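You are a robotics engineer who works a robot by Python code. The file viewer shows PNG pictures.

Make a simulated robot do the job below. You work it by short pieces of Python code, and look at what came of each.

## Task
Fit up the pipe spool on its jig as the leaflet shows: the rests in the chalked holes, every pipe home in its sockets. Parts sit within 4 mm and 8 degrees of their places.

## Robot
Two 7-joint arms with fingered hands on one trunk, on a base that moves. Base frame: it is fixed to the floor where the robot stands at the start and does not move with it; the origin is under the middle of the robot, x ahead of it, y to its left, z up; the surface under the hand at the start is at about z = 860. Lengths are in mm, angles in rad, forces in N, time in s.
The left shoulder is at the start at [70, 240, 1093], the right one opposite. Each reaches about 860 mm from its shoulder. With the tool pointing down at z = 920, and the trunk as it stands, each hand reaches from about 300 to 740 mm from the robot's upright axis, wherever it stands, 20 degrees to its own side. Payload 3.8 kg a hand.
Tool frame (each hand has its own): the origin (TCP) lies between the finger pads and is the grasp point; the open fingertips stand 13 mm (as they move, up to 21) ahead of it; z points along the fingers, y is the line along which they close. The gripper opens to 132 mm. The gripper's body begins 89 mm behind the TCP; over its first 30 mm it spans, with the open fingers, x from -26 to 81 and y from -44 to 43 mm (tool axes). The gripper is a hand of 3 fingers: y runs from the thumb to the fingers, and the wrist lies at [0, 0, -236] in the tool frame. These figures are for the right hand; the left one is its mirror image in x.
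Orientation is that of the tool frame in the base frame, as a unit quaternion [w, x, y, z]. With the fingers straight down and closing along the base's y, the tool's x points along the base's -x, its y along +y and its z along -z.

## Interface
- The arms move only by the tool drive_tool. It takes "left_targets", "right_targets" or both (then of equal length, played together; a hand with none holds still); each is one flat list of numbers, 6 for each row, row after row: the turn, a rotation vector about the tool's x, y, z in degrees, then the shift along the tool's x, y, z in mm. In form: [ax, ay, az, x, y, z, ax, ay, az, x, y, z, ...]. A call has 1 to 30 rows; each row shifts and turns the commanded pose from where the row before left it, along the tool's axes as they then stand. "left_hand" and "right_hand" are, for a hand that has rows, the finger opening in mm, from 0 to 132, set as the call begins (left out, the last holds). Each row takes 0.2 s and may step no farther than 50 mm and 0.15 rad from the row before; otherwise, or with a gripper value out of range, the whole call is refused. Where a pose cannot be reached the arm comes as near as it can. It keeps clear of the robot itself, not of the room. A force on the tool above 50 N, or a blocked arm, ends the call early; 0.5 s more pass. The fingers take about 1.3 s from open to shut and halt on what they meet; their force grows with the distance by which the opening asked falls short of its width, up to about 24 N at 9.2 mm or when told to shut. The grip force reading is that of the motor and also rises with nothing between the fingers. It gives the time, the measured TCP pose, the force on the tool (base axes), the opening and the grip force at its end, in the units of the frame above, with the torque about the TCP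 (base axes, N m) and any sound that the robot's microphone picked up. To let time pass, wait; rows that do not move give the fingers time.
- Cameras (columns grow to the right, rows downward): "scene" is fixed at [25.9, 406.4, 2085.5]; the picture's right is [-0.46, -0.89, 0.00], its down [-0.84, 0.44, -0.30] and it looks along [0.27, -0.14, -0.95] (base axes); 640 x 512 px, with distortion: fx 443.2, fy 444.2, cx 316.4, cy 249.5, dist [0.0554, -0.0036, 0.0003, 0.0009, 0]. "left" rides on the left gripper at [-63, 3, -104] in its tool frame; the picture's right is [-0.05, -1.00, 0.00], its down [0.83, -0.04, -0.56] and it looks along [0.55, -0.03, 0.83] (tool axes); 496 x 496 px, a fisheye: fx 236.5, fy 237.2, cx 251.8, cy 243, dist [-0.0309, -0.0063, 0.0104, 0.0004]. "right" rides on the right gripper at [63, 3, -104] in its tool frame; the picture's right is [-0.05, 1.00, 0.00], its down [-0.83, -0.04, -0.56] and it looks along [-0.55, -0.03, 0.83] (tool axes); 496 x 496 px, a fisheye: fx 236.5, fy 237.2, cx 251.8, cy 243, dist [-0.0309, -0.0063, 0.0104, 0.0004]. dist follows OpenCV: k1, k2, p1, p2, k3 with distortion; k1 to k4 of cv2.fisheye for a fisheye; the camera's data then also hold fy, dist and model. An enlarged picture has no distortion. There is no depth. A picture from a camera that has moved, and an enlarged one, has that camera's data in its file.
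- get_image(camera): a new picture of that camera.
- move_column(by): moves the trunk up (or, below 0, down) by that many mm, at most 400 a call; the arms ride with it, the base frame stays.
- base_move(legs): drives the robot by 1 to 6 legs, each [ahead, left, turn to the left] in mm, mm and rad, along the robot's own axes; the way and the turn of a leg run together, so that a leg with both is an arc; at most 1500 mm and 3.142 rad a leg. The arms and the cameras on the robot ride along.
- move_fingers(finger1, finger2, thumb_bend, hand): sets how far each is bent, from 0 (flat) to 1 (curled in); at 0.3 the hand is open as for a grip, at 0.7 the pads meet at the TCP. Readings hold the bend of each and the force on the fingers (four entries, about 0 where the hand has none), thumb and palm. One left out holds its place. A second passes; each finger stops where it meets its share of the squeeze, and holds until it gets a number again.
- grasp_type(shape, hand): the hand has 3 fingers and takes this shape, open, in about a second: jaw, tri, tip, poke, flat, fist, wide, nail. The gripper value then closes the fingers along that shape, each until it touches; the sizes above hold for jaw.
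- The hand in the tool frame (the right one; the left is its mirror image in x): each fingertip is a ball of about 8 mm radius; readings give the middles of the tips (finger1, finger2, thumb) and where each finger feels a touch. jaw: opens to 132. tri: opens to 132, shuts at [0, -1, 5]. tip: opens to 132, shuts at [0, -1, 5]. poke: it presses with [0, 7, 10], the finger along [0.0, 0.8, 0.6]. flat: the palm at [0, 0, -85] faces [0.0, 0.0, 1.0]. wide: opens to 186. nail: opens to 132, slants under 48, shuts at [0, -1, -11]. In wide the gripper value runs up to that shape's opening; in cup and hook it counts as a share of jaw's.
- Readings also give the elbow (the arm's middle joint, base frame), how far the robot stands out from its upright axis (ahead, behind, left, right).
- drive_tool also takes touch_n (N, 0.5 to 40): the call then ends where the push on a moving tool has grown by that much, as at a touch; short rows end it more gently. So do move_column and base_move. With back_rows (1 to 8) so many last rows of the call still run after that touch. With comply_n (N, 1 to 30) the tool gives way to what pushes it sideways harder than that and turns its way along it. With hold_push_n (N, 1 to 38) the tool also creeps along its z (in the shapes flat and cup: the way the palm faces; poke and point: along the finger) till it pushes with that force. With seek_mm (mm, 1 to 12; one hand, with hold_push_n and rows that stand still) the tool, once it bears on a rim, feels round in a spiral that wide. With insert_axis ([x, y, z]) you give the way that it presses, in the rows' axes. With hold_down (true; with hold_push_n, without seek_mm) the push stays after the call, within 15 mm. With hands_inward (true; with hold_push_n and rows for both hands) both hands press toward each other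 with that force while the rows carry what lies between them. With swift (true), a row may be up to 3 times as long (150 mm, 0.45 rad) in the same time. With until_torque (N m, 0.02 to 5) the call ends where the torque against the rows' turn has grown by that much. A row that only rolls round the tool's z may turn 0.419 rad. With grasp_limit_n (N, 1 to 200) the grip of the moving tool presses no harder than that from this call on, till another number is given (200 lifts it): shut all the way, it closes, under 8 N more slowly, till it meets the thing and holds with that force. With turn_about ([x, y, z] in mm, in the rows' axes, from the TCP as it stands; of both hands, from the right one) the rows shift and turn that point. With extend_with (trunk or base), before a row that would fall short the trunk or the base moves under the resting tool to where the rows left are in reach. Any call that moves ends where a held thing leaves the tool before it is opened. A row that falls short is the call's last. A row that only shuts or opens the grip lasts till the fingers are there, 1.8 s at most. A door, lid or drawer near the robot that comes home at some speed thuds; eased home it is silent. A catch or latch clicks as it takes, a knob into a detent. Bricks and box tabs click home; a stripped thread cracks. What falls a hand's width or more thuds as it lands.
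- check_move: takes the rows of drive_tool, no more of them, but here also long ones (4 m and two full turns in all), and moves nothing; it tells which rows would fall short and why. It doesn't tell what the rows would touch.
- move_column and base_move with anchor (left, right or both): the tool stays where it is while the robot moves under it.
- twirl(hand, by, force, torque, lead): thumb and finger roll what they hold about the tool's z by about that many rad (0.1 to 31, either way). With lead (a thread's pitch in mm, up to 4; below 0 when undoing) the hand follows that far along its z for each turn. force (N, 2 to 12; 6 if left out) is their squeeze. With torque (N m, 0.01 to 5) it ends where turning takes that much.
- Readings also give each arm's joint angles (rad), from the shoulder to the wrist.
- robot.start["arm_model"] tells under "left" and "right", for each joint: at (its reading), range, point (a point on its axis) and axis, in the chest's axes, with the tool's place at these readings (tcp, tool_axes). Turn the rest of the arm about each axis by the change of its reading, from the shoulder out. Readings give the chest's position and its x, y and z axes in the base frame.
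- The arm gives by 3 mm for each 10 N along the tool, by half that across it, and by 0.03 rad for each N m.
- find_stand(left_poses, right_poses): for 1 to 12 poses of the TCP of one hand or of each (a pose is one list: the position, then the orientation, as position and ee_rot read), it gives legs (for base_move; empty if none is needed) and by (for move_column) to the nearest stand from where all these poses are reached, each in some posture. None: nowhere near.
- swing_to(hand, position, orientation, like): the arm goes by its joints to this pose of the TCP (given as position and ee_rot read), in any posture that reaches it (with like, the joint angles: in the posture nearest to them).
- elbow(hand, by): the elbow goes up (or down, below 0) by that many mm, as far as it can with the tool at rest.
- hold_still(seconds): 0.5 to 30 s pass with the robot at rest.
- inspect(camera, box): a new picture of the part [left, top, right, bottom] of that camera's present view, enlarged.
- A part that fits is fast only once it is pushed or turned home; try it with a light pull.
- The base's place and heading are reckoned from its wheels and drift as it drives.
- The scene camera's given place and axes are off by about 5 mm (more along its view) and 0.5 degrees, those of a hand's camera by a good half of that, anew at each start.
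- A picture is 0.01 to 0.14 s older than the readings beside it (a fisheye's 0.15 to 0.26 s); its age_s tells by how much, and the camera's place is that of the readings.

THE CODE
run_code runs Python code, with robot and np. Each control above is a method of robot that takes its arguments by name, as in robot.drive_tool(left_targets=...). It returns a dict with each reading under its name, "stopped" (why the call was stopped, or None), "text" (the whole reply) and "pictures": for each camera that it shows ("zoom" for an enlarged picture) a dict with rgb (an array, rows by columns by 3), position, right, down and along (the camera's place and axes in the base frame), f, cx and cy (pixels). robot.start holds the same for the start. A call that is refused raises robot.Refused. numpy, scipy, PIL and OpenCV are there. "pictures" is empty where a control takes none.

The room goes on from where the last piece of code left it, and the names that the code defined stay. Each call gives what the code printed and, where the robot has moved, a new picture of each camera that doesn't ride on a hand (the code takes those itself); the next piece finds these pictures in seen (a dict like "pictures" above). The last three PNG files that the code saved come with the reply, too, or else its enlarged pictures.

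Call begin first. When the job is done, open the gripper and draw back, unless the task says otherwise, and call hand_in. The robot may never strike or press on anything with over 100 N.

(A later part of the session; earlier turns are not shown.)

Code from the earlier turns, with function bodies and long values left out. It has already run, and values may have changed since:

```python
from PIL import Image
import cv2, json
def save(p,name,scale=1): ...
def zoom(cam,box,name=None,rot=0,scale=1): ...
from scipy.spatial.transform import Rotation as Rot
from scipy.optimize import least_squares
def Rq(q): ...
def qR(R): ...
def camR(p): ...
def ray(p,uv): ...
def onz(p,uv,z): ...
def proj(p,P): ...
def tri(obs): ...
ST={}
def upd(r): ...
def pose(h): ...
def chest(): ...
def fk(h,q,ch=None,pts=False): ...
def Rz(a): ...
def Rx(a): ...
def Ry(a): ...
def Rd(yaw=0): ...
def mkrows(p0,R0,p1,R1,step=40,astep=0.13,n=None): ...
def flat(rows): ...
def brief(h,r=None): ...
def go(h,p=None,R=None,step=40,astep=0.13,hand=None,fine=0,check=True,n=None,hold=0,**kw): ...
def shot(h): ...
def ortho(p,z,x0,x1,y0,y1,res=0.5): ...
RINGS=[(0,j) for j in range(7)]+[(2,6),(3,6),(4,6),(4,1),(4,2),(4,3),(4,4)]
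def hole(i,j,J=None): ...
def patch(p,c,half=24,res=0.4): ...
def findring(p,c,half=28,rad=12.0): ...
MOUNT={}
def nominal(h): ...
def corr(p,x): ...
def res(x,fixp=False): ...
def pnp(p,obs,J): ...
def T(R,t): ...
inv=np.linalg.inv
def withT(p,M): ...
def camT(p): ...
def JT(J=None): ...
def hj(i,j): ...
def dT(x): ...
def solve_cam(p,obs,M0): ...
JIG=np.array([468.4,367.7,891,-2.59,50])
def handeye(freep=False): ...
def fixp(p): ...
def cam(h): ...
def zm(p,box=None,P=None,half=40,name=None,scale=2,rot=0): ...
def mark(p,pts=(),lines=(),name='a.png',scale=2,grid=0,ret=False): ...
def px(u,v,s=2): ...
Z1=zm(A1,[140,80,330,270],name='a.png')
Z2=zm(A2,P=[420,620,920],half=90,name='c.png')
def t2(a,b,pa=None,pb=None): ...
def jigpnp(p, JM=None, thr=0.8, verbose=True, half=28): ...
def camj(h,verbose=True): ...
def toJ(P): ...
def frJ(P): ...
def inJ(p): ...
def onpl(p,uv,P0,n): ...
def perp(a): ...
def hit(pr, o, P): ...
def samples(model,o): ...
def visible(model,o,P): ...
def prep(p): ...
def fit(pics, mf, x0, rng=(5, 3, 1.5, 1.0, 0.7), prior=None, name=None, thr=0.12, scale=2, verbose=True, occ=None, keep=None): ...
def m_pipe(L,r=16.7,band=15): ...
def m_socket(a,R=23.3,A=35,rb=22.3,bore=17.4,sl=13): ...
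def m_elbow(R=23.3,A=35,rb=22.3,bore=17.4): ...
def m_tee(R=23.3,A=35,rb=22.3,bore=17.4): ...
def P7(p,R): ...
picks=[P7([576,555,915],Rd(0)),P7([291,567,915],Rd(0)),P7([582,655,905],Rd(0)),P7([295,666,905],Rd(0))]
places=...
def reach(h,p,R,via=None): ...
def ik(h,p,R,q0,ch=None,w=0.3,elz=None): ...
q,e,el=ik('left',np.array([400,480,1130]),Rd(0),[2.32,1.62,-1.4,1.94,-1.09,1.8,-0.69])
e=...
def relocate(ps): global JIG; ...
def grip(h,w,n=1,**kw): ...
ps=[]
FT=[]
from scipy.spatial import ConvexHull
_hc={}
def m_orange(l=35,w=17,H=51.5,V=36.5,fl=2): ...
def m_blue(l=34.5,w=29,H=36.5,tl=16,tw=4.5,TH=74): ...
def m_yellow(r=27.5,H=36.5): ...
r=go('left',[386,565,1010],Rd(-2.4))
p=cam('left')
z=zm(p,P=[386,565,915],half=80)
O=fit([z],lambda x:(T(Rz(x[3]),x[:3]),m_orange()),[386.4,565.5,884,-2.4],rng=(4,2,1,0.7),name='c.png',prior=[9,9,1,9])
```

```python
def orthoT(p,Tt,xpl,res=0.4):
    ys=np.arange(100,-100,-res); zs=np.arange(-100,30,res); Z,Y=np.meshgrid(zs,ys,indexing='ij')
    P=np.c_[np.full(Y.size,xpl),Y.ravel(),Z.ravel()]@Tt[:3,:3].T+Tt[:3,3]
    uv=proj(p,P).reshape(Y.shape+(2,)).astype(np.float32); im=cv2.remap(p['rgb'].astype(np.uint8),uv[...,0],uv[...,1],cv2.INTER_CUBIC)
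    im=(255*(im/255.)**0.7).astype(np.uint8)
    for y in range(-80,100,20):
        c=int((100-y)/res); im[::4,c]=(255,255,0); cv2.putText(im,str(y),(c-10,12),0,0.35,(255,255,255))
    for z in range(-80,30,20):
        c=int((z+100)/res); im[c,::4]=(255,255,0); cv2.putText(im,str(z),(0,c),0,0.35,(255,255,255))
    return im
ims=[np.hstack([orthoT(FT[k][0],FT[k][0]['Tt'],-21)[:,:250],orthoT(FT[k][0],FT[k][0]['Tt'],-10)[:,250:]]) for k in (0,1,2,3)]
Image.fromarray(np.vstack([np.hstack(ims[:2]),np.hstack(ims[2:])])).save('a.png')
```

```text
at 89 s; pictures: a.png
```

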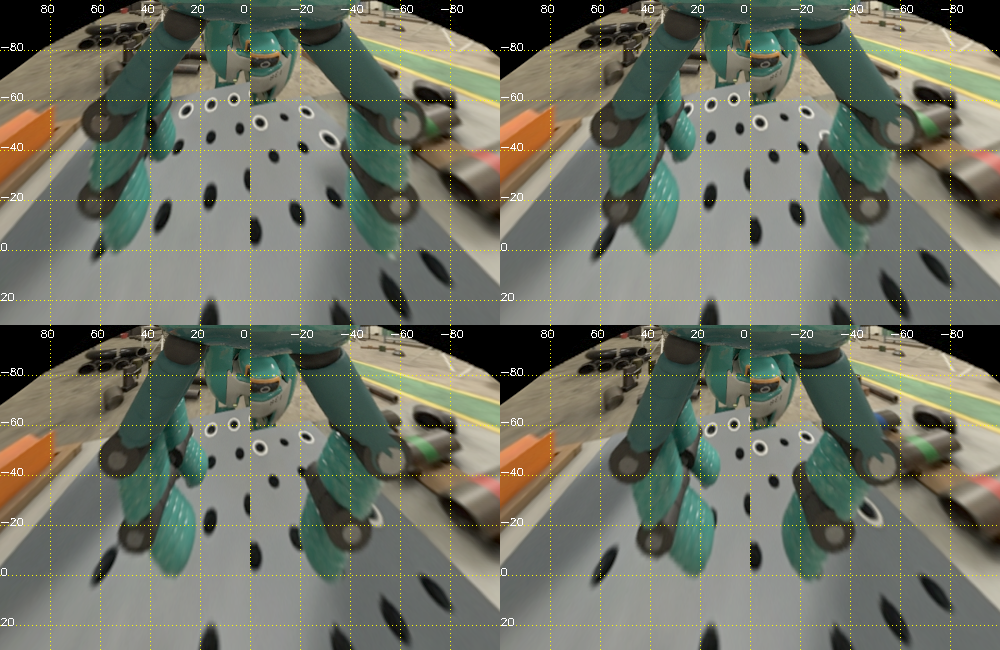

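```python
def rel(h,A,B,step=40,astep=0.13,hand=None,n=None,hold=0,**kw):
    rows=mkrows(A[:3,3],A[:3,:3],B[:3,3],B[:3,:3],step,astep,n)+[[0]*6]*hold
    for i in range(0,len(rows),30):
        a={h+'_targets':flat(rows[i:i+30])}
        if hand is not None: a[h+'_hand']=float(hand)
        r=upd(robot.drive_tool(**a,**kw))
        if r['stopped']: break
    snd=[l for l in r['text'].split('\n') if 'sound' in l.lower() or 'heard' in l.lower()]
    if snd: print(snd)
    return r
def TT(h): p,R=pose(h); return T(R,p)
def tr(v): return T(np.eye(3),np.array(v,float))
def shift(h,v,step=10,**kw):
    A=TT(h); return rel(h,A,tr(v)@A,step=step,**kw)
def fing(h): return f"w={ST[h+'_grip_width']} gf={ST[h+'_finger_force']} ff={ST[h+'_finger forces']} tips={ST[h+'_fingertips']}"
G=T(Rd(O[3]),[O[0],O[1],O[2]+37])
grip('left',52)
r=rel('left',p['Tt'],tr([0,0,45])@G); r=rel('left',tr([0,0,45])@G,G,step=10,touch_n=6); print(brief('left',r))
r=grip('left',0); print(r['text'])
r=shift('left',[0,0,30],step=6); print(brief('left',r)); r=shift('left',[0,0,90],step=30); print(brief('left',r),fing('left'))
p=cam('left'); z=zm(p,P=p['Tt'][:3,3]+[0,0,-10],half=110)
def fit_held(pics,p,model,H0,name=None,rng=(3,2,1,0.6),prior=(5,5,5,.1,.1,.1),**kw):
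    x=fit(pics,lambda x:(p['Tt']@H0@dT(x),model),np.zeros(6),rng=rng,name=name,prior=prior,verbose=False,**kw)
    print('held delta',x[:3],np.degrees(x[3:])); return H0@dT(x)
H=fit_held([z],p,m_orange(),inv(G)@T(Rz(O[3]),O[:3]),name='a.png')
```

```text
left p=[388.6 562.6 919.3] z=[ 0. -0. -1.] yaw=-2.5 F=[-0.1, -0.1, -0.5] T=[0.04, -0.03, -0.02] w=50.8 gf=0.1
clock: 94.6
left_position: [388.5, 562.8, 919.0]
left_ee_rot: [0.001, 0.022, 1.0, 0.0]
left_contact_force: [0.1, 0.3, -0.4]
left_mean force: [0.34, 0.48, 0.15]
left_wrist_torque: [0.02, 0.01, 0.02]
left_grip_width: 28.9
left_finger_force: 24.8
left_shape: jaw
left_bend: [0.61, 0.61, 0.62]
left_finger forces: [10.1, 10.0, 0.1, 0.0, 19.6, 0.0]
left_fingertips: [[-11.7, 24.5, 4.6], [12.6, 24.0, 4.6], [-0.1, -22.6, 4.3]]
left_touch: [[-12.3, 18.0, 4.6], [11.6, 17.8, 5.1], [0.4, -15.3, 3.8]]
left_joint angles: [1.943, 1.979, -1.567, 2.073, -1.339, 1.412, -1.122]
left_elbow: [112.2, 674.0, 1193.4]
right_position: [322.3, -197.9, 1081.1]
right_ee_rot: [-0.001, 0.262, 0.965, -0.001]
right_contact_force: [-1.1, 0.2, -0.8]
right_mean force: [-0.06, -0.06, 0.09]
right_wrist_torque: [-0.01, 0.0, 0.01]
right_grip_width: 132.1
right_finger_force: 0.1
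right_shape: jaw
right_bend: [0.3, 0.3, 0.3]
right_finger forces: [0.0, 0.0, 0.0, 0.0, 0.0, 0.0]
right_fingertips: [[11.9, 73.2, 5.2], [-12.0, 73.6, 5.2], [0.4, -75.4, 3.1]]
right_joint angles: [2.292, 1.909, -1.251, 2.217, 2.175, -1.864, -0.133]
right_elbow: [129.3, -404.1, 1214.6]
left joints allow a turn about the tool's z of: [1.745, -4.014]
trunk travel left (down, up): [-399.0, 82.0]
robot x, y, heading: [2.8, 133.5, -0.0]
stands out: [475.0, 280.0, 619.0, 609.0]
chest position: [35.3, 133.1, 1098.3]
chest axes: [[0.9139, -0.0004, -0.406], [0.0003, 1.0, -0.0001], [0.406, 0.0, 0.9139]]
left p=[389.6 562.9 949.7] z=[ 0.  0. -1.] yaw=-2.5 F=[-0.3, -0.1, -3.8] T=[0.0, 0.0, -0.02] w=28.6 gf=24.7
left p=[ 387.2  563.  1041.8] z=[-0. -0. -1.] yaw=-2.5 F=[0.4, 0.2, -2.6] T=[0.03, 0.0, -0.03] w=28.6 gf=24.6 w=28.6 gf=24.6 ff=[11.2, 11.0, 0.1, 0.0, 22.3, 0.1] tips=[[-12.6, 22.6, 5.7], [12.6, 22.8, 5.3], [-0.1, -22.6, 4.3]]
held delta [-1.52  0.81 -0.46] [-0.46 -0.06  0.11]
at 98 s; pictures: scene, a.png
```

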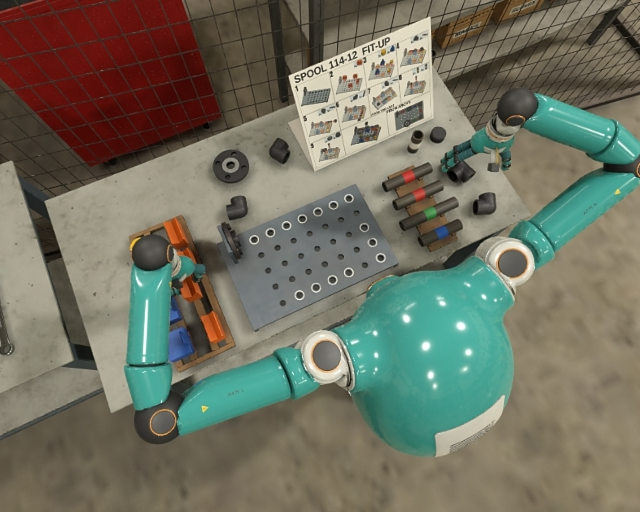

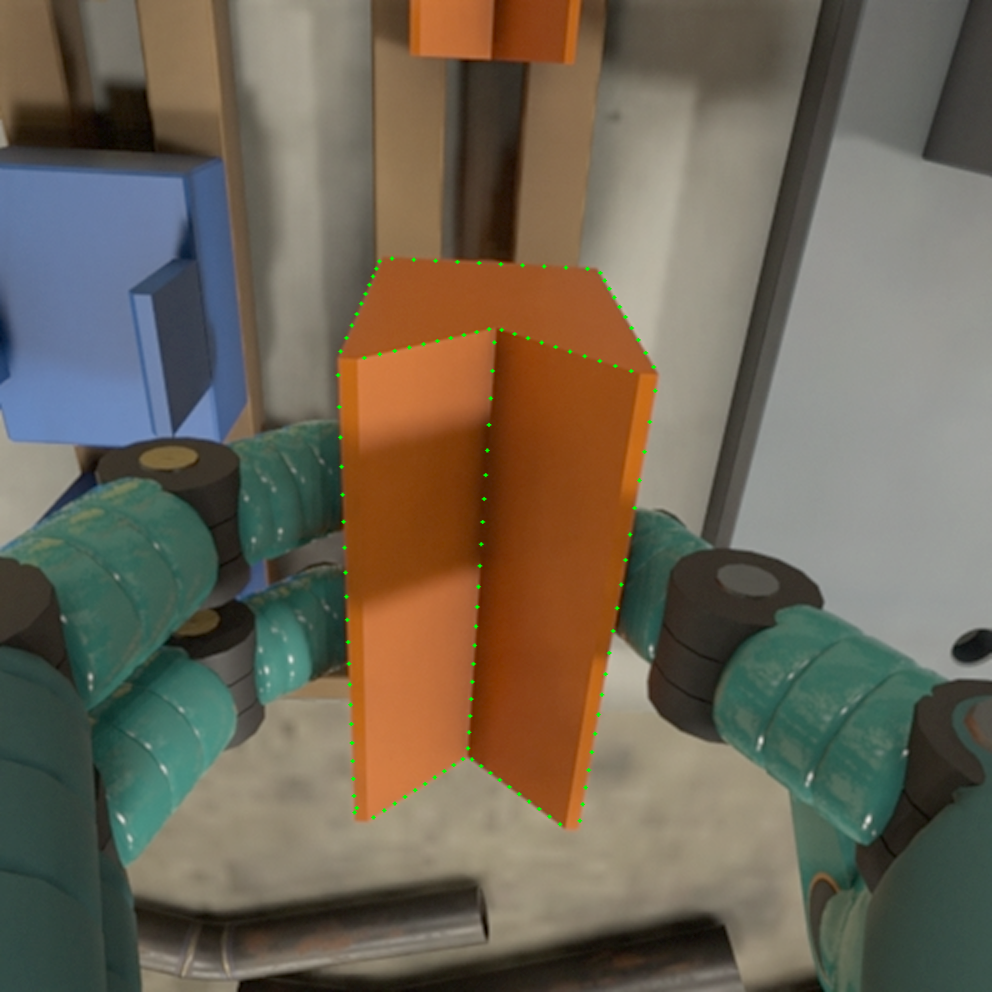

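```python
r=go('left',[350,565,1060],Rd(-2.4)); r=go('left',[350,330,1060],Rd(-45)); r=go('left',[380,290,1060],Rd(-92.4)); print(brief('left',r))
r=go('right',[350,10,1020],Rx(25)@Rd(87)); print(brief('right',r))
pr=camj('right'); pl=camj('left')
W=pl['Tj']@H
z=zm(pr,P=W[:3,3],half=45)
q=withT(z,inv(W)@camT(z)); print(q['position'])
x=fit([z],lambda x:(W@dT(np.r_[x,0,0,0]),m_orange()),[0,0,0],rng=(3,2,1),name='a.png')
zz=zm(pl,[100,20,400,320],name='b.png')
```

```text
left p=[ 379.9  288.3 1060.2] z=[ 0. -0. -1.] yaw=-92.4 F=[0.9, -0.2, -3.2] T=[-0.03, 0.02, 0.05] w=28.6 gf=24.0
right p=[ 349.6   11.4 1019.7] z=[ 0.    0.42 -0.91] yaw=87.3 F=[0.5, 0.3, 1.2] T=[-0.05, -0.01, 0.01] w=132.1 gf=0.1
pnp 11 0.049
vis-read [ 0.21  0.89 -0.55] [0.07 0.14 0.14]
pnp 8 0.06
vis-read [-1.01 -0.02  0.01] [-0.05 -0.12  0.04]
[378.72 -22.99  69.05]
fit [16.26, -0.77, 1.8] n [90] med 0.154 in 0.74
at 107 s; pictures: scene, a.png, b.png
```

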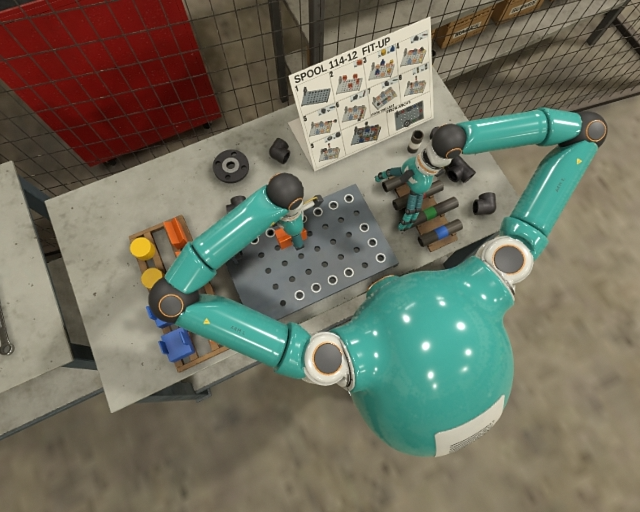

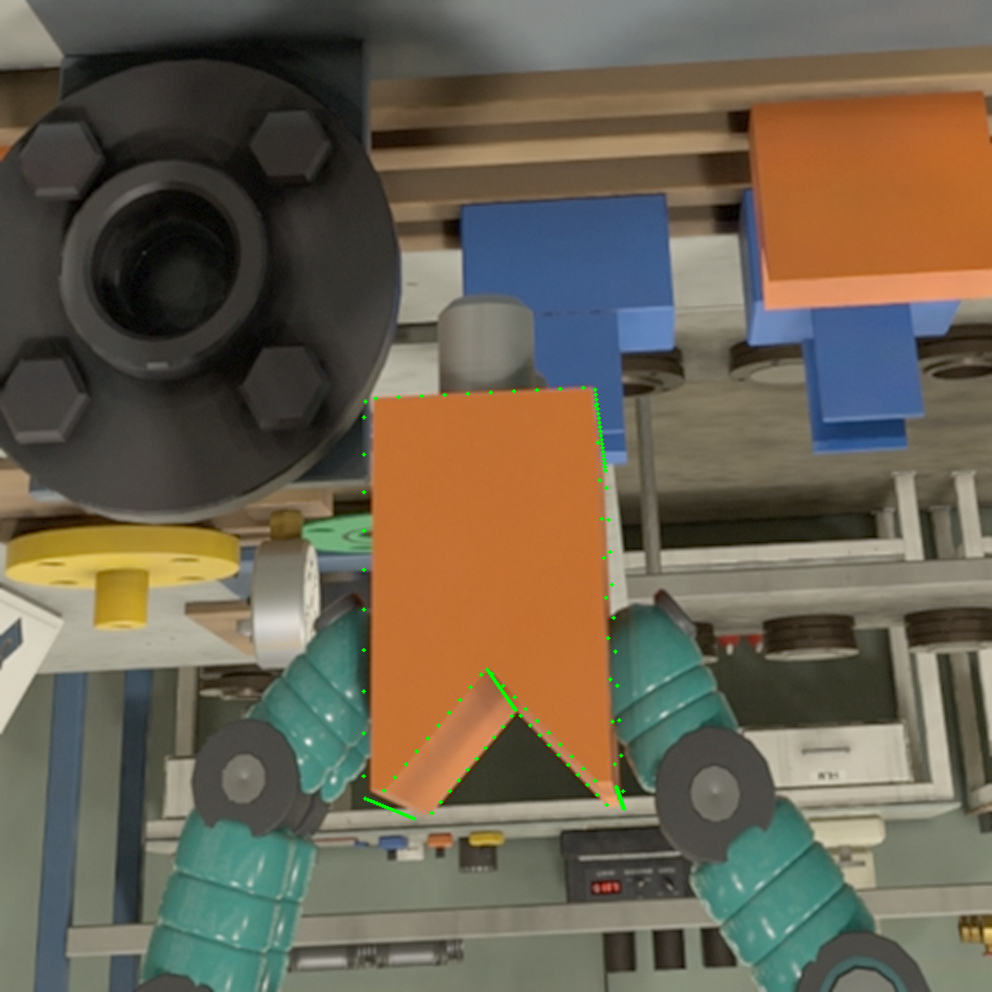

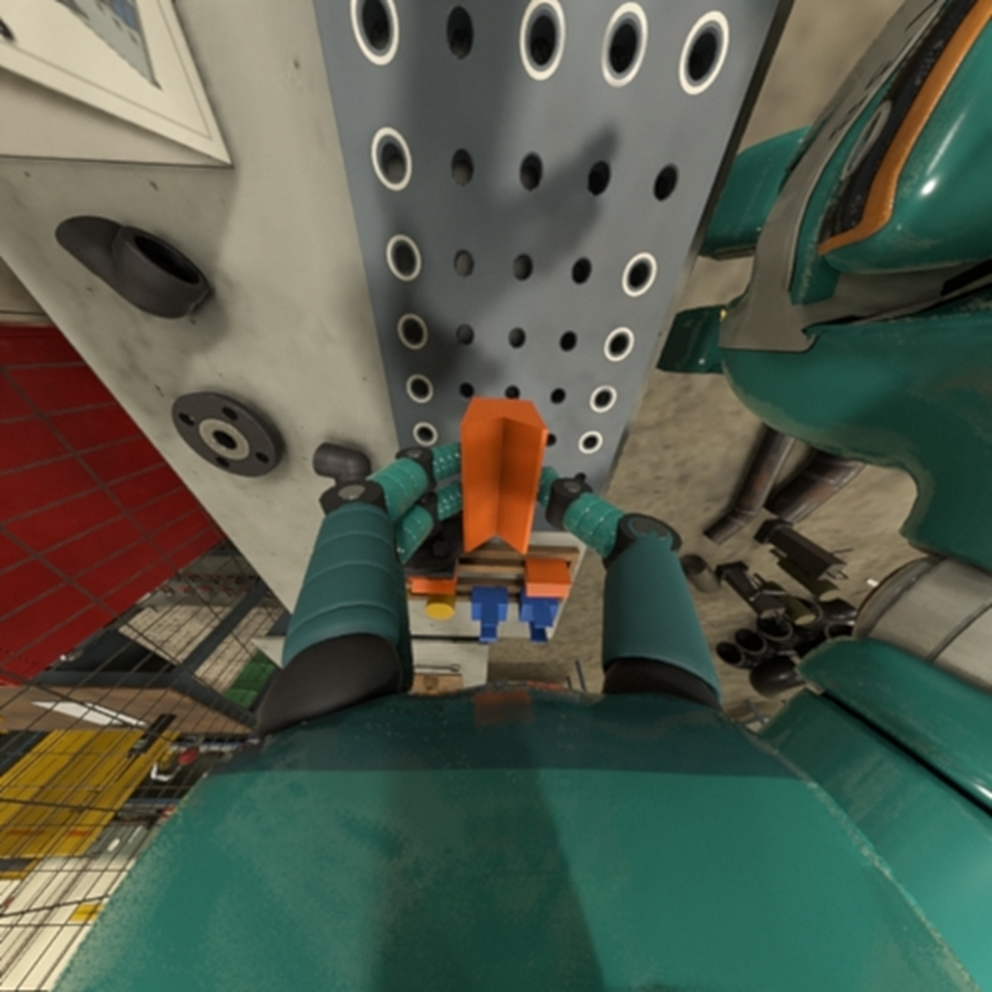

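```python
r=go('right',[320,-200,1080],Rd(0))
TG=JT()@T(Rz(-90),[0,-25,0])
G=tr([0,0,90])@TG@inv(H); r=go('left',G[:3,3],G[:3,:3])
G=tr([0,0,27])@TG@inv(H); r=go('left',G[:3,3],G[:3,:3],step=20,touch_n=6); print(brief('left',r))
p=camj('left')
def m_jig(rh=8.3,r1=10.8,r2=13.3):
    m=[]
    for i in range(5):
        for j in range(7):
            if (i,j) in RINGS: m+=[('circ',hj(i,j),[0,0,1],r1),('circ',hj(i,j),[0,0,1],r2)]
            else: m.append(('circ',hj(i,j),[0,0,1],rh))
    return m
z=zm(p,[150,20,350,220],name='b.png'); save(p,'c.png',2)
x=fit([z],lambda x:(JT()@dT(x[:6]),m_jig(*x[6:])),[0,0,0,0,0,0,8.3,10.8,13.3],rng=(1.5,1,0.6),name='a.png',prior=[2,2,2,.02,.02,.02,2,2,2])
```

```text
left p=[466.3 345.9 956.1] z=[ 0.01 -0.   -1.  ] yaw=-92.8 F=[-0.4, 0.1, -3.4] T=[-0.02, -0.01, -0.04] w=28.7 gf=24.3
no jig 3
fit [0.76, -0.2, 0.1, -0.0, 0.01, 0.0, 8.65, 10.84, 13.48] n [449] med 0.105 in 0.78
at 114 s; pictures: scene, b.png, c.png, a.png
```

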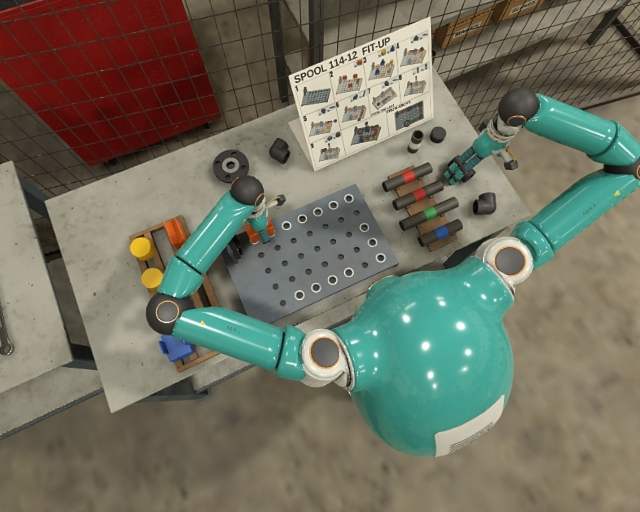

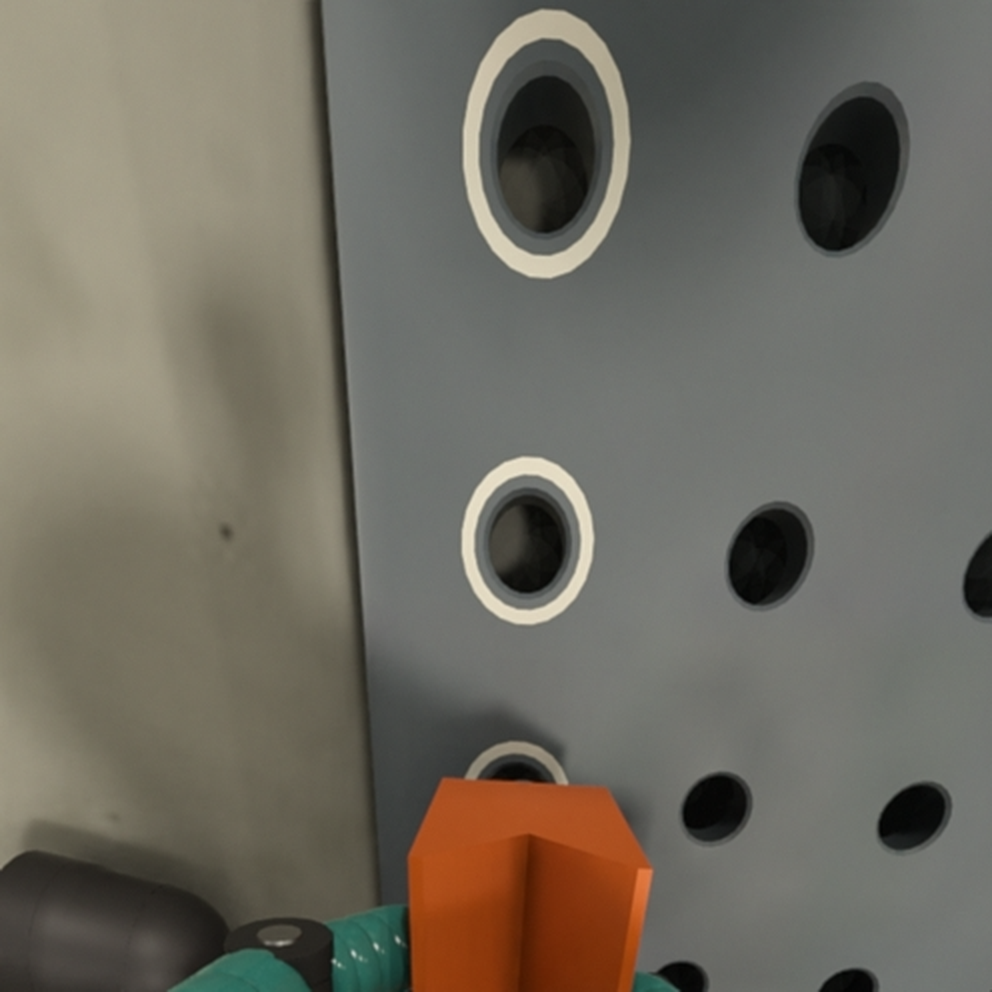

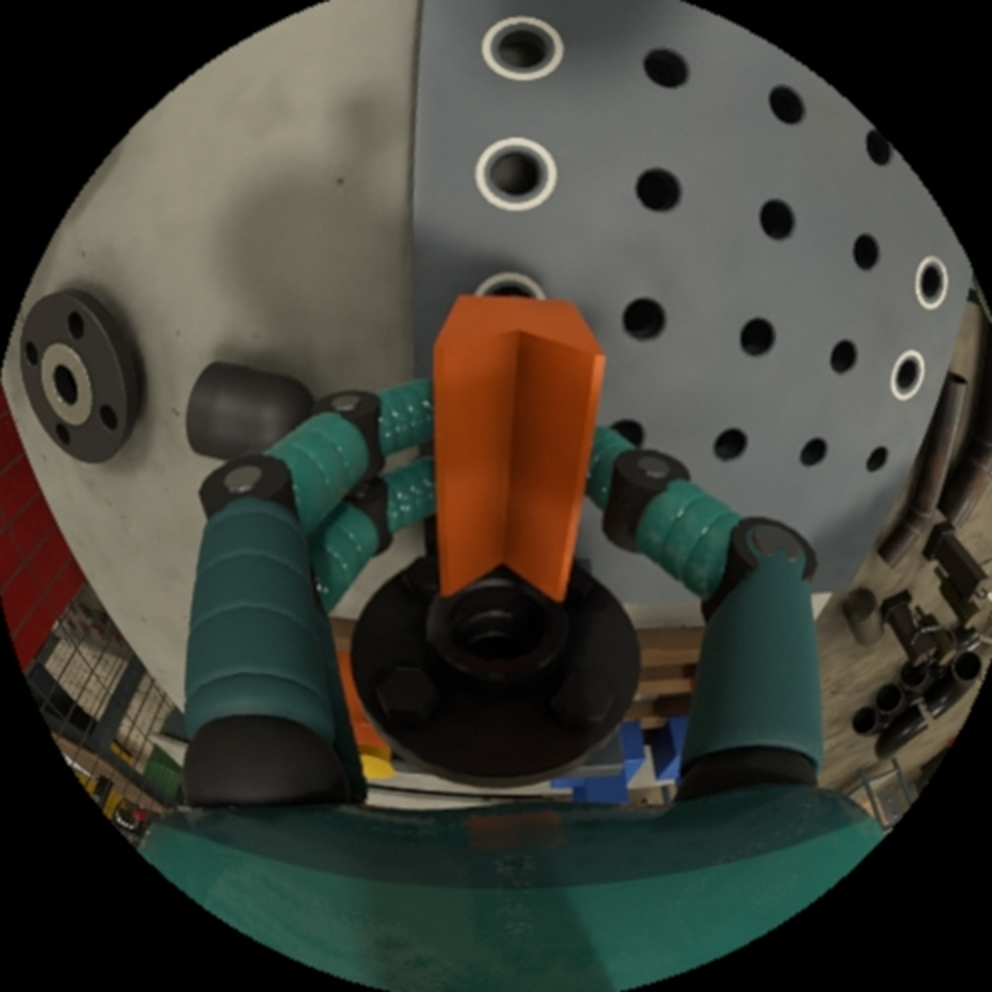

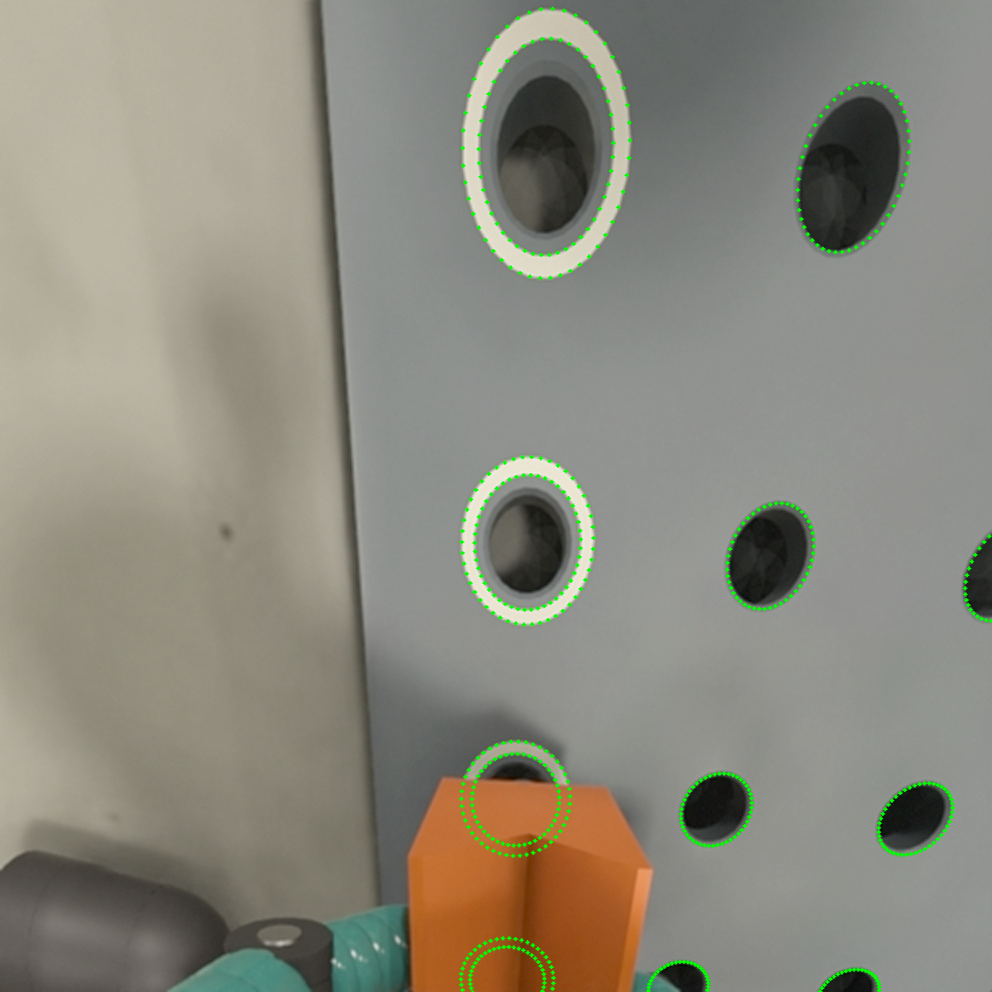

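```python
def findhole(p,c,half=22):
    im,n,res=patch(p,c,half)
    g=np.log(np.clip(im.mean(2),0,None)+40).astype(np.float32)
    m=int(13/res); yy,xx=np.mgrid[-m:m+1,-m:m+1]*res; rr=np.hypot(xx,yy)
    Tm=(-1/(1+np.exp((rr-8.4)/0.5))).astype(np.float32)
    s=cv2.matchTemplate(g,Tm,cv2.TM_CCOEFF_NORMED,mask=((rr<13)&(rr>5)).astype(np.float32)); s=np.nan_to_num(s,posinf=0,neginf=0)
    i,j=np.unravel_index(s.argmax(),s.shape)
    if not(0<i<s.shape[0]-1 and 0<j<s.shape[1]-1): return None,0
    di=0.5*(s[i-1,j]-s[i+1,j])/(s[i-1,j]-2*s[i,j]+s[i+1,j]); dj=0.5*(s[i,j-1]-s[i,j+1])/(s[i,j-1]-2*s[i,j]+s[i,j+1])
    return np.array([c[0]-(i+di+m-n)*res,c[1]-(j+dj+m-n)*res,c[2]]),float(s[i,j])
def jigfit(p,verbose=True,half=24):
    # pose of the jig in the frame in which p's camera pose is given
    M0=inv(JT())@camT(p); M=M0.copy()
    for it in range(2):
        q=withT(p,M); obs=[]; Wt=[]
        for i in range(5):
            for j in range(7):
                c=(hj(i,j)-M[:3,3])@M[:3,:3]
                if c[2]/np.linalg.norm(c)<0.56: continue
                if (i,j) in RINGS: P,s=findring(q,hj(i,j),half if it==0 else 19); ok=s>0.84; w=1
                else: P,s=findhole(q,hj(i,j),half-3 if it==0 else 16); ok=s>0.9; w=0.5
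                if ok: obs.append((hj(i,j),proj(q,P))); Wt.append(w)
        if len(obs)<3: print('jig not seen',len(obs)); return JT()
        P=np.array([o[0] for o in obs]); U=np.array([o[1] for o in obs]); Wt=np.array(Wt)[:,None]
        f=lambda x: np.r_[((proj(withT(p,M0@dT(x)),P)-U)*Wt).ravel(),x[:3]/2*0.1,x[3:]/0.004*0.1]
        s=least_squares(f,np.zeros(6),loss='soft_l1',f_scale=0.15,x_scale=[1,1,1,.005,.005,.005]); M=M0@dT(s.x)
    Jp=camT(p)@inv(M)
    if verbose: print('jig n',len(obs),'res',s.fun[:-6].std().round(2),'d at tcp',((inv(Jp)@p['Tt'])[:3,3]-(inv(JT())@p['Tt'])[:3,3]))
    return Jp
def err(A,B):
    E=A[:3,3]-B[:3,3]; return E,np.degrees(Rot.from_matrix(A[:3,:3]@B[:3,:3].T).as_rotvec())
def servo(h,H,TJ,tol=0.35,atol=0.35,nmax=4,model=None,name=None,half=110,**kw):
    # bring the held part (pose H in the tool) to TJ (in the jig frame)
    for k in range(nmax+1):
        p=cam(h); Jp=jigfit(p,verbose=(k==0))
        if model is not None and k==0:
            z=zm(p,P=(p['Tt']@H)[:3,3]+[0,0,kw.get('up',25)],half=half); H=fit_held([z],p,model,H,name=name)
        W=inv(Jp)@p['Tt']@H; e,a=err(W,TJ); print(' err',e,a)
        if (np.linalg.norm(e[:2])<tol and abs(e[2])<1 and np.abs(a).max()<atol) or k==nmax: break
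        r=rel(h,p['Tt'],Jp@TJ@inv(H),step=10,touch_n=6)
        if r['stopped']: print(brief(h,r)); break
    return p,Jp,H
TJ=T(Rz(-90),[0,-25,0])
p,Jp,H=servo('left',H,tr([0,0,21])@TJ,model=m_orange())
```

```text
jig n 13 res 0.06 d at tcp [-1.13  0.49  1.14]
held delta [ 0.58 -0.07  0.57] [-0.17 -0.32 -0.18]
 err [-1.12  0.69  8.23] [-0.36 -0.12 -0.56]
 err [-0.42 -1.01 -0.37] [-0.3  -0.13 -0.05]
 err [0.49 0.64 0.64] [ 0.17 -0.31 -0.07]
 err [-0.24 -0.23 -0.48] [ 0.38  0.14 -0.07]
 err [ 0.27 -0.61 -0.05] [-0.15  0.39  0.43]
at 119 s; pictures: scene, 230_zoom.png
```

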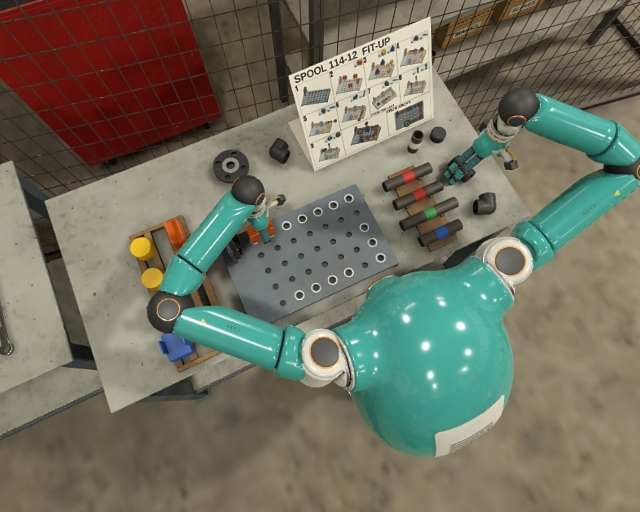

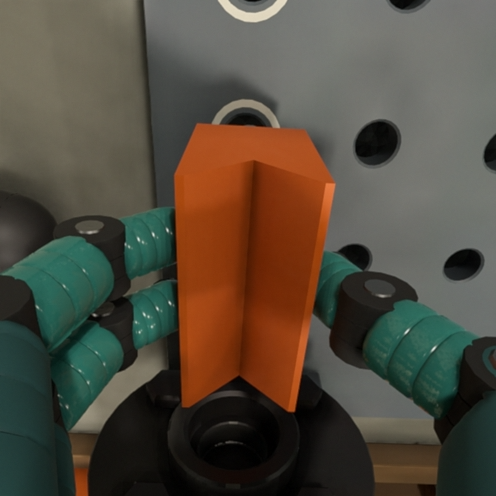

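```python
def where(h,H,TJ=None):
    p=cam(h); Jp=jigfit(p,verbose=False); W=inv(Jp)@p['Tt']@H
    if TJ is not None: print(' at',*err(W,TJ),'F',ST[h+'_mean force'],'T',ST[h+'_wrist_torque'])
    return p,Jp,W
r=shift('left',[0,0,-25],step=2.5,touch_n=8); print(brief('left',r))
p,Jp,W=where('left',H,TJ)
z=zm(p,P=W[:3,3]@Jp[:3,:3].T+Jp[:3,3]+[0,0,25],half=110); H=fit_held([z],p,m_orange(),H,name='a.png'); print(err(inv(Jp)@p['Tt']@H,TJ))
```

```text
left p=[466.4 343.8 931.1] z=[ 0.01 -0.   -1.  ] yaw=-91.9 F=[-2.3, 1.3, 0.3] T=[0.01, 0.05, -0.02] w=28.9 gf=23.9 STOP: stopped in row 10 (left hand): the force on the tool changed by as much as was asked; the commanded pose now lies on the row's line, as far along as the tool got
 at [ 0.83 -0.82  3.91] [-0.3  -0.08  0.33] F [-1.67, 1.47, -0.34] T [0.02, 0.04, -0.05]
held delta [-0.25 -0.28  0.25] [-0.05  0.31 -0.25]
(array([ 0.54, -0.57,  4.16]), array([ 0.01, -0.03,  0.08]))
at 122 s; pictures: scene, a.png
```

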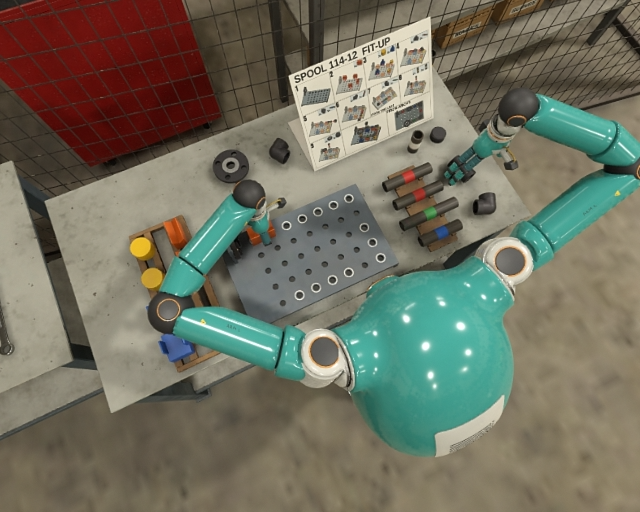

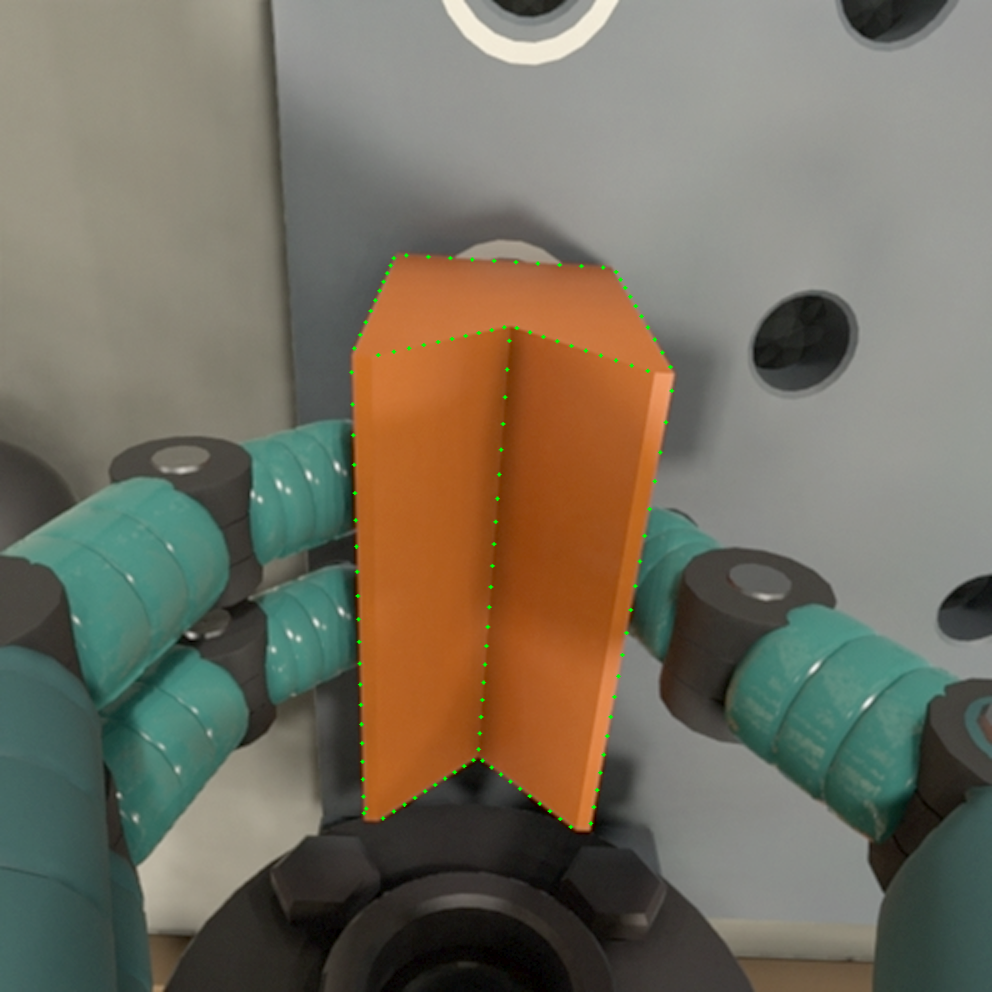

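```python
r=shift('left',[-0.5,0.5,-8],step=1,touch_n=12); print(brief('left',r)); print([l for l in r['text'].split('\n') if 'left_' not in l and 'right_' not in l])
p,Jp,W=where('left',H,TJ)
z=zm(p,P=W[:3,3]@Jp[:3,:3].T+Jp[:3,3]+[0,0,25],half=110); H=fit_held([z],p,m_orange(),H,name='a.png'); print(err(inv(Jp)@p['Tt']@H,TJ))
```

```text
left p=[466.3 343.8 931. ] z=[ 0.01 -0.   -1.  ] yaw=-91.9 F=[-0.2, -0.7, -0.8] T=[0.06, 0.01, 0.0] w=29.3 gf=24.0 STOP: stopped in row 9 (left hand): the force on the tool changed by as much as was asked; the commanded pose now lies on the row's line, as far along as the tool got
['clock: 124.7', "left joints allow a turn about the tool's z of: [0.873, -5.061]", 'trunk travel left (down, up): [-398.0, 84.0]', 'robot x, y, heading: [2.8, 133.5, -0.0]', 'stands out: [528.0, 280.0, 532.0, 611.0]', 'chest position: [35.4, 132.4, 1098.2]', 'chest axes: [[0.9126, -0.0004, -0.4088], [0.0004, 1.0, 0.0], [0.4088, -0.0002, 0.9126]]', "stopped in row 9 (left hand): the force on the tool changed by as much as was asked; the commanded pose now lies on the row's line, as far along as the tool got"]
 at [ 0.32 -0.47  3.96] [0.13 0.05 0.04] F [-0.57, 0.07, -0.81] T [-0.01, -0.03, -0.04]
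held delta [0.12 0.19 0.17] [ 0.29 -0.14  0.09]
(array([ 0.51, -0.6 ,  4.13]), array([-0.01, -0.24,  0.12]))
at 125 s; pictures: scene, a.png
```

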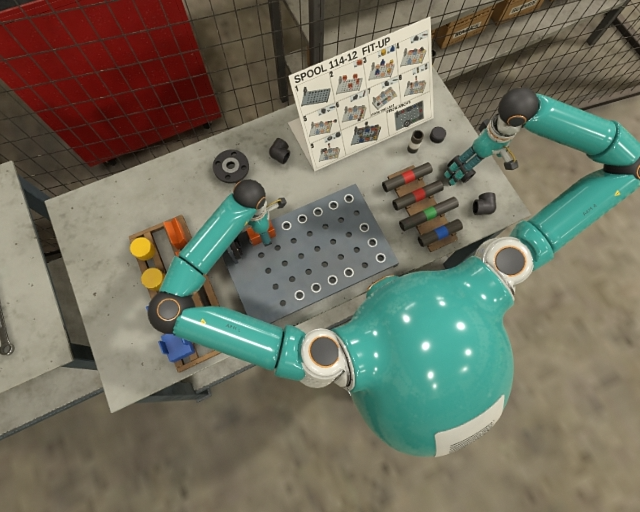

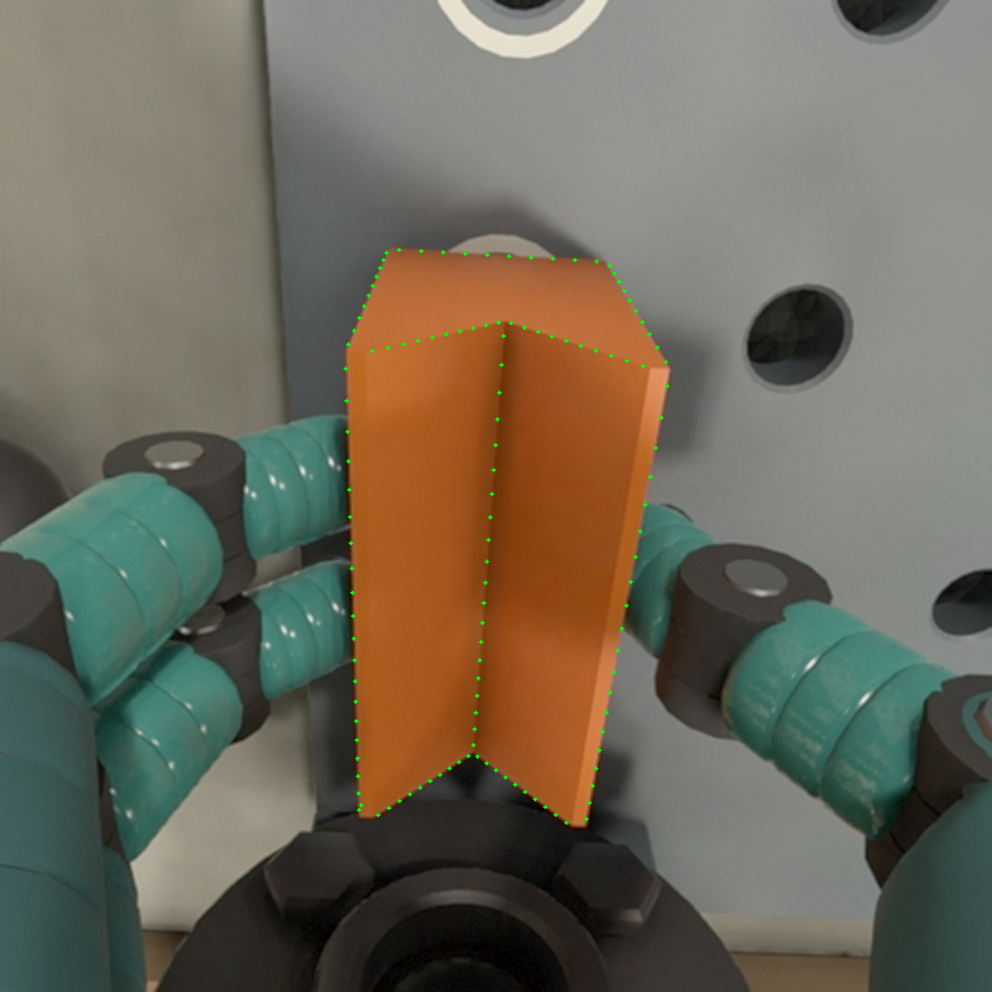

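```python
r=go('right',[350,10,1040],Rx(25)@Rd(87)); r=go('right',[350,130,970],Rz(-15)@Rx(40)@Rd(87)); print(brief('right',r))
pr=cam('right'); Jr=jigfit(pr)
zr=zm(pr,P=frJ([0,-25,25]),half=45,name='b.png')
qr=withT(zr,inv(Jr)@camT(zr)); ql=withT(z,inv(Jp)@camT(z)); print(qr['position'])
x=fit([qr,ql],lambda x:(T(Rz(-90+x[3]),x[:3]),m_orange(*x[4:])),[0,-25,2,0,35.5,17.2,52.5,37],rng=(3,2,1,0.6),name='a.png',scale=1)
```

```text
right p=[351.7 129.3 966.9] z=[ 0.17  0.62 -0.77] yaw=72.5 F=[0.1, 0.2, 0.3] T=[0.01, -0.01, 0.02] w=132.1 gf=0.1
jig n 29 res 0.18 d at tcp [-0.43  0.28 -0.7 ]
[-139.66 -355.8   116.86]
fit [0.27, -24.93, 1.44, 0.15, 35.33, 17.16, 53.32, 38.2] n [106, 122] med 0.045 in 0.95
at 130 s; pictures: scene, b.png, a.png
```

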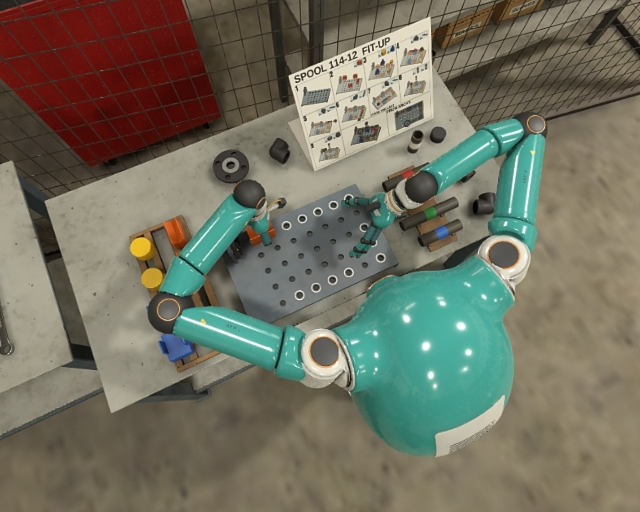

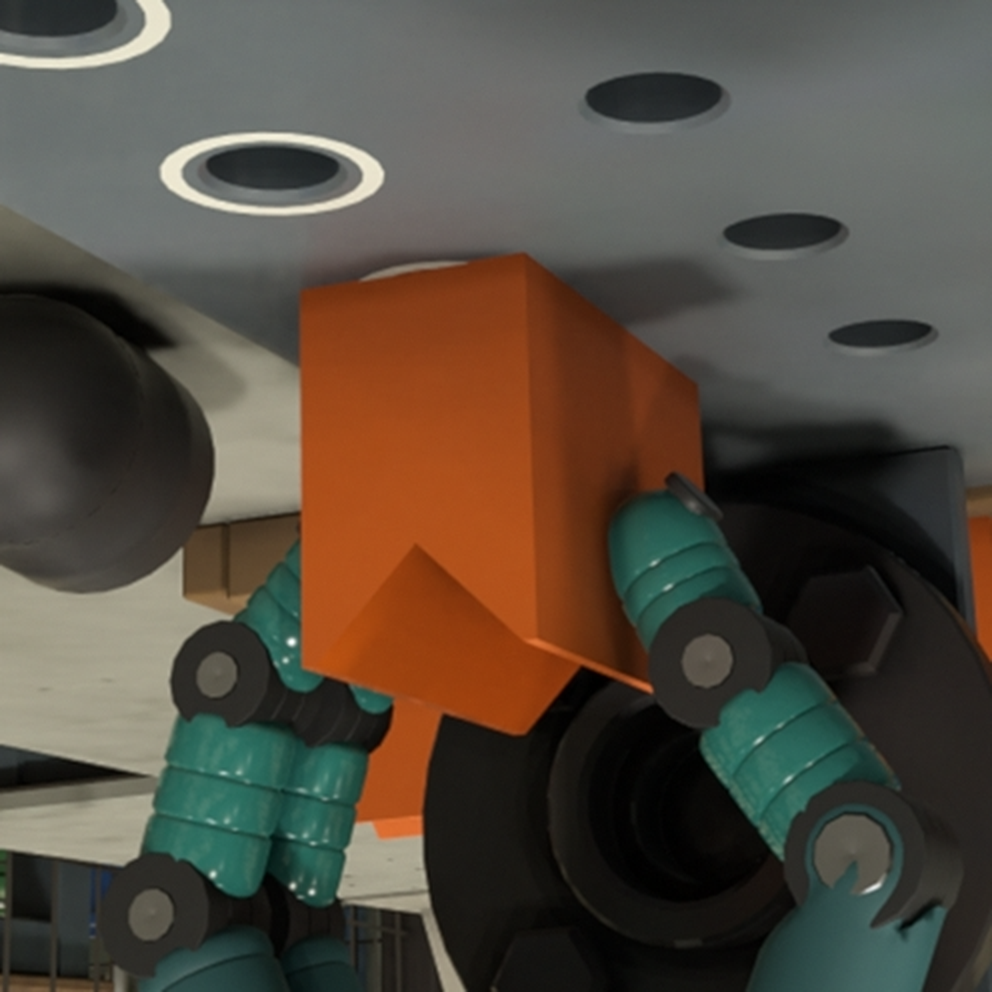

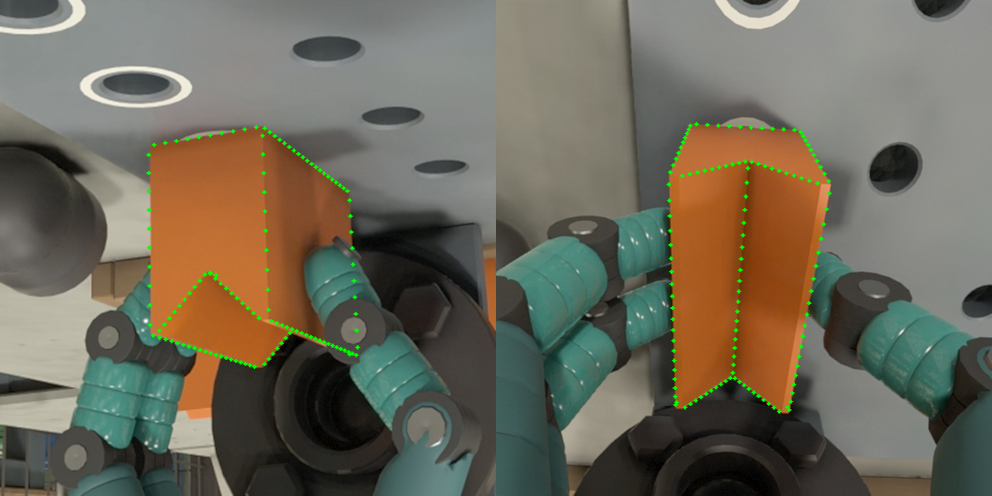

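```python
_m=int(16/0.4); _yy,_xx=np.mgrid[-_m:_m+1,-_m:_m+1]*0.4; _rr=np.hypot(_xx,_yy)
_find0=findring
def findring(p,c,half=28,rad=12.15):
    P,s0=_find0(p,c,half,rad)
    if P is None or s0<0.7: return P,s0
    im,n,res=patch(p,P,18); g=np.log(np.clip(im.mean(2),0,None)+25).astype(np.float32)
    Tm=np.exp(-(_rr-rad)**2/(2*1.3**2)).astype(np.float32)
    s=cv2.matchTemplate(g,Tm,cv2.TM_CCOEFF_NORMED,mask=((_rr<15)&(_rr>10)).astype(np.float32)); s=np.nan_to_num(s,posinf=0,neginf=0)
    i,j=np.unravel_index(s.argmax(),s.shape)
    if not(0<i<s.shape[0]-1 and 0<j<s.shape[1]-1): return P,0
    di=0.5*(s[i-1,j]-s[i+1,j])/(s[i-1,j]-2*s[i,j]+s[i+1,j]); dj=0.5*(s[i,j-1]-s[i,j+1])/(s[i,j-1]-2*s[i,j]+s[i,j+1])
    return np.array([P[0]-(i+di+_m-n)*res,P[1]-(j+dj+_m-n)*res,P[2]]),s0
_fh0=findhole
HZ=[-0.5]
def findhole(p,c,half=22):
    P,s=_fh0(p,np.array(c)+[0,0,HZ[0]],half)
    if P is None: return P,s
    return P-[0,0,HZ[0]],s
for hz in (0,-0.4,-0.8):
    HZ[0]=hz; Jr=jigfit(pr); Jp=jigfit(p)
    qr=withT(zr,inv(Jr)@camT(zr)); ql=withT(z,inv(Jp)@camT(z))
    x=fit([qr,ql],lambda x:(T(Rz(-90+x[3]),x[:3]),m_orange(*x[4:])),[0,-25,1,0,35.3,17.2,53.3,38],rng=(2,1,0.6))
```

```text
jig n 29 res 0.23 d at tcp [-0.4   0.11 -0.95]
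jig n 10 res 0.11 d at tcp [-0.35 -0.    1.19]
fit [0.13, -25.05, 1.48, 0.16, 35.34, 17.13, 53.3, 38.2] n [106, 122] med 0.051 in 0.96
jig n 29 res 0.17 d at tcp [-0.42  0.19 -1.02]
jig n 10 res 0.09 d at tcp [-0.27  0.02  0.59]
fit [0.21, -25.17, 1.14, 0.1, 35.2, 17.13, 53.3, 38.21] n [105, 123] med 0.049 in 0.92
jig n 29 res 0.13 d at tcp [-0.43  0.24 -1.1 ]
jig n 10 res 0.08 d at tcp [-0.2   0.04  0.01]
fit [0.28, -25.34, 0.81, 0.05, 35.07, 17.1, 53.35, 38.25] n [105, 123] med 0.055 in 0.9
at 130 s; pictures: none, as the robot has not moved
```

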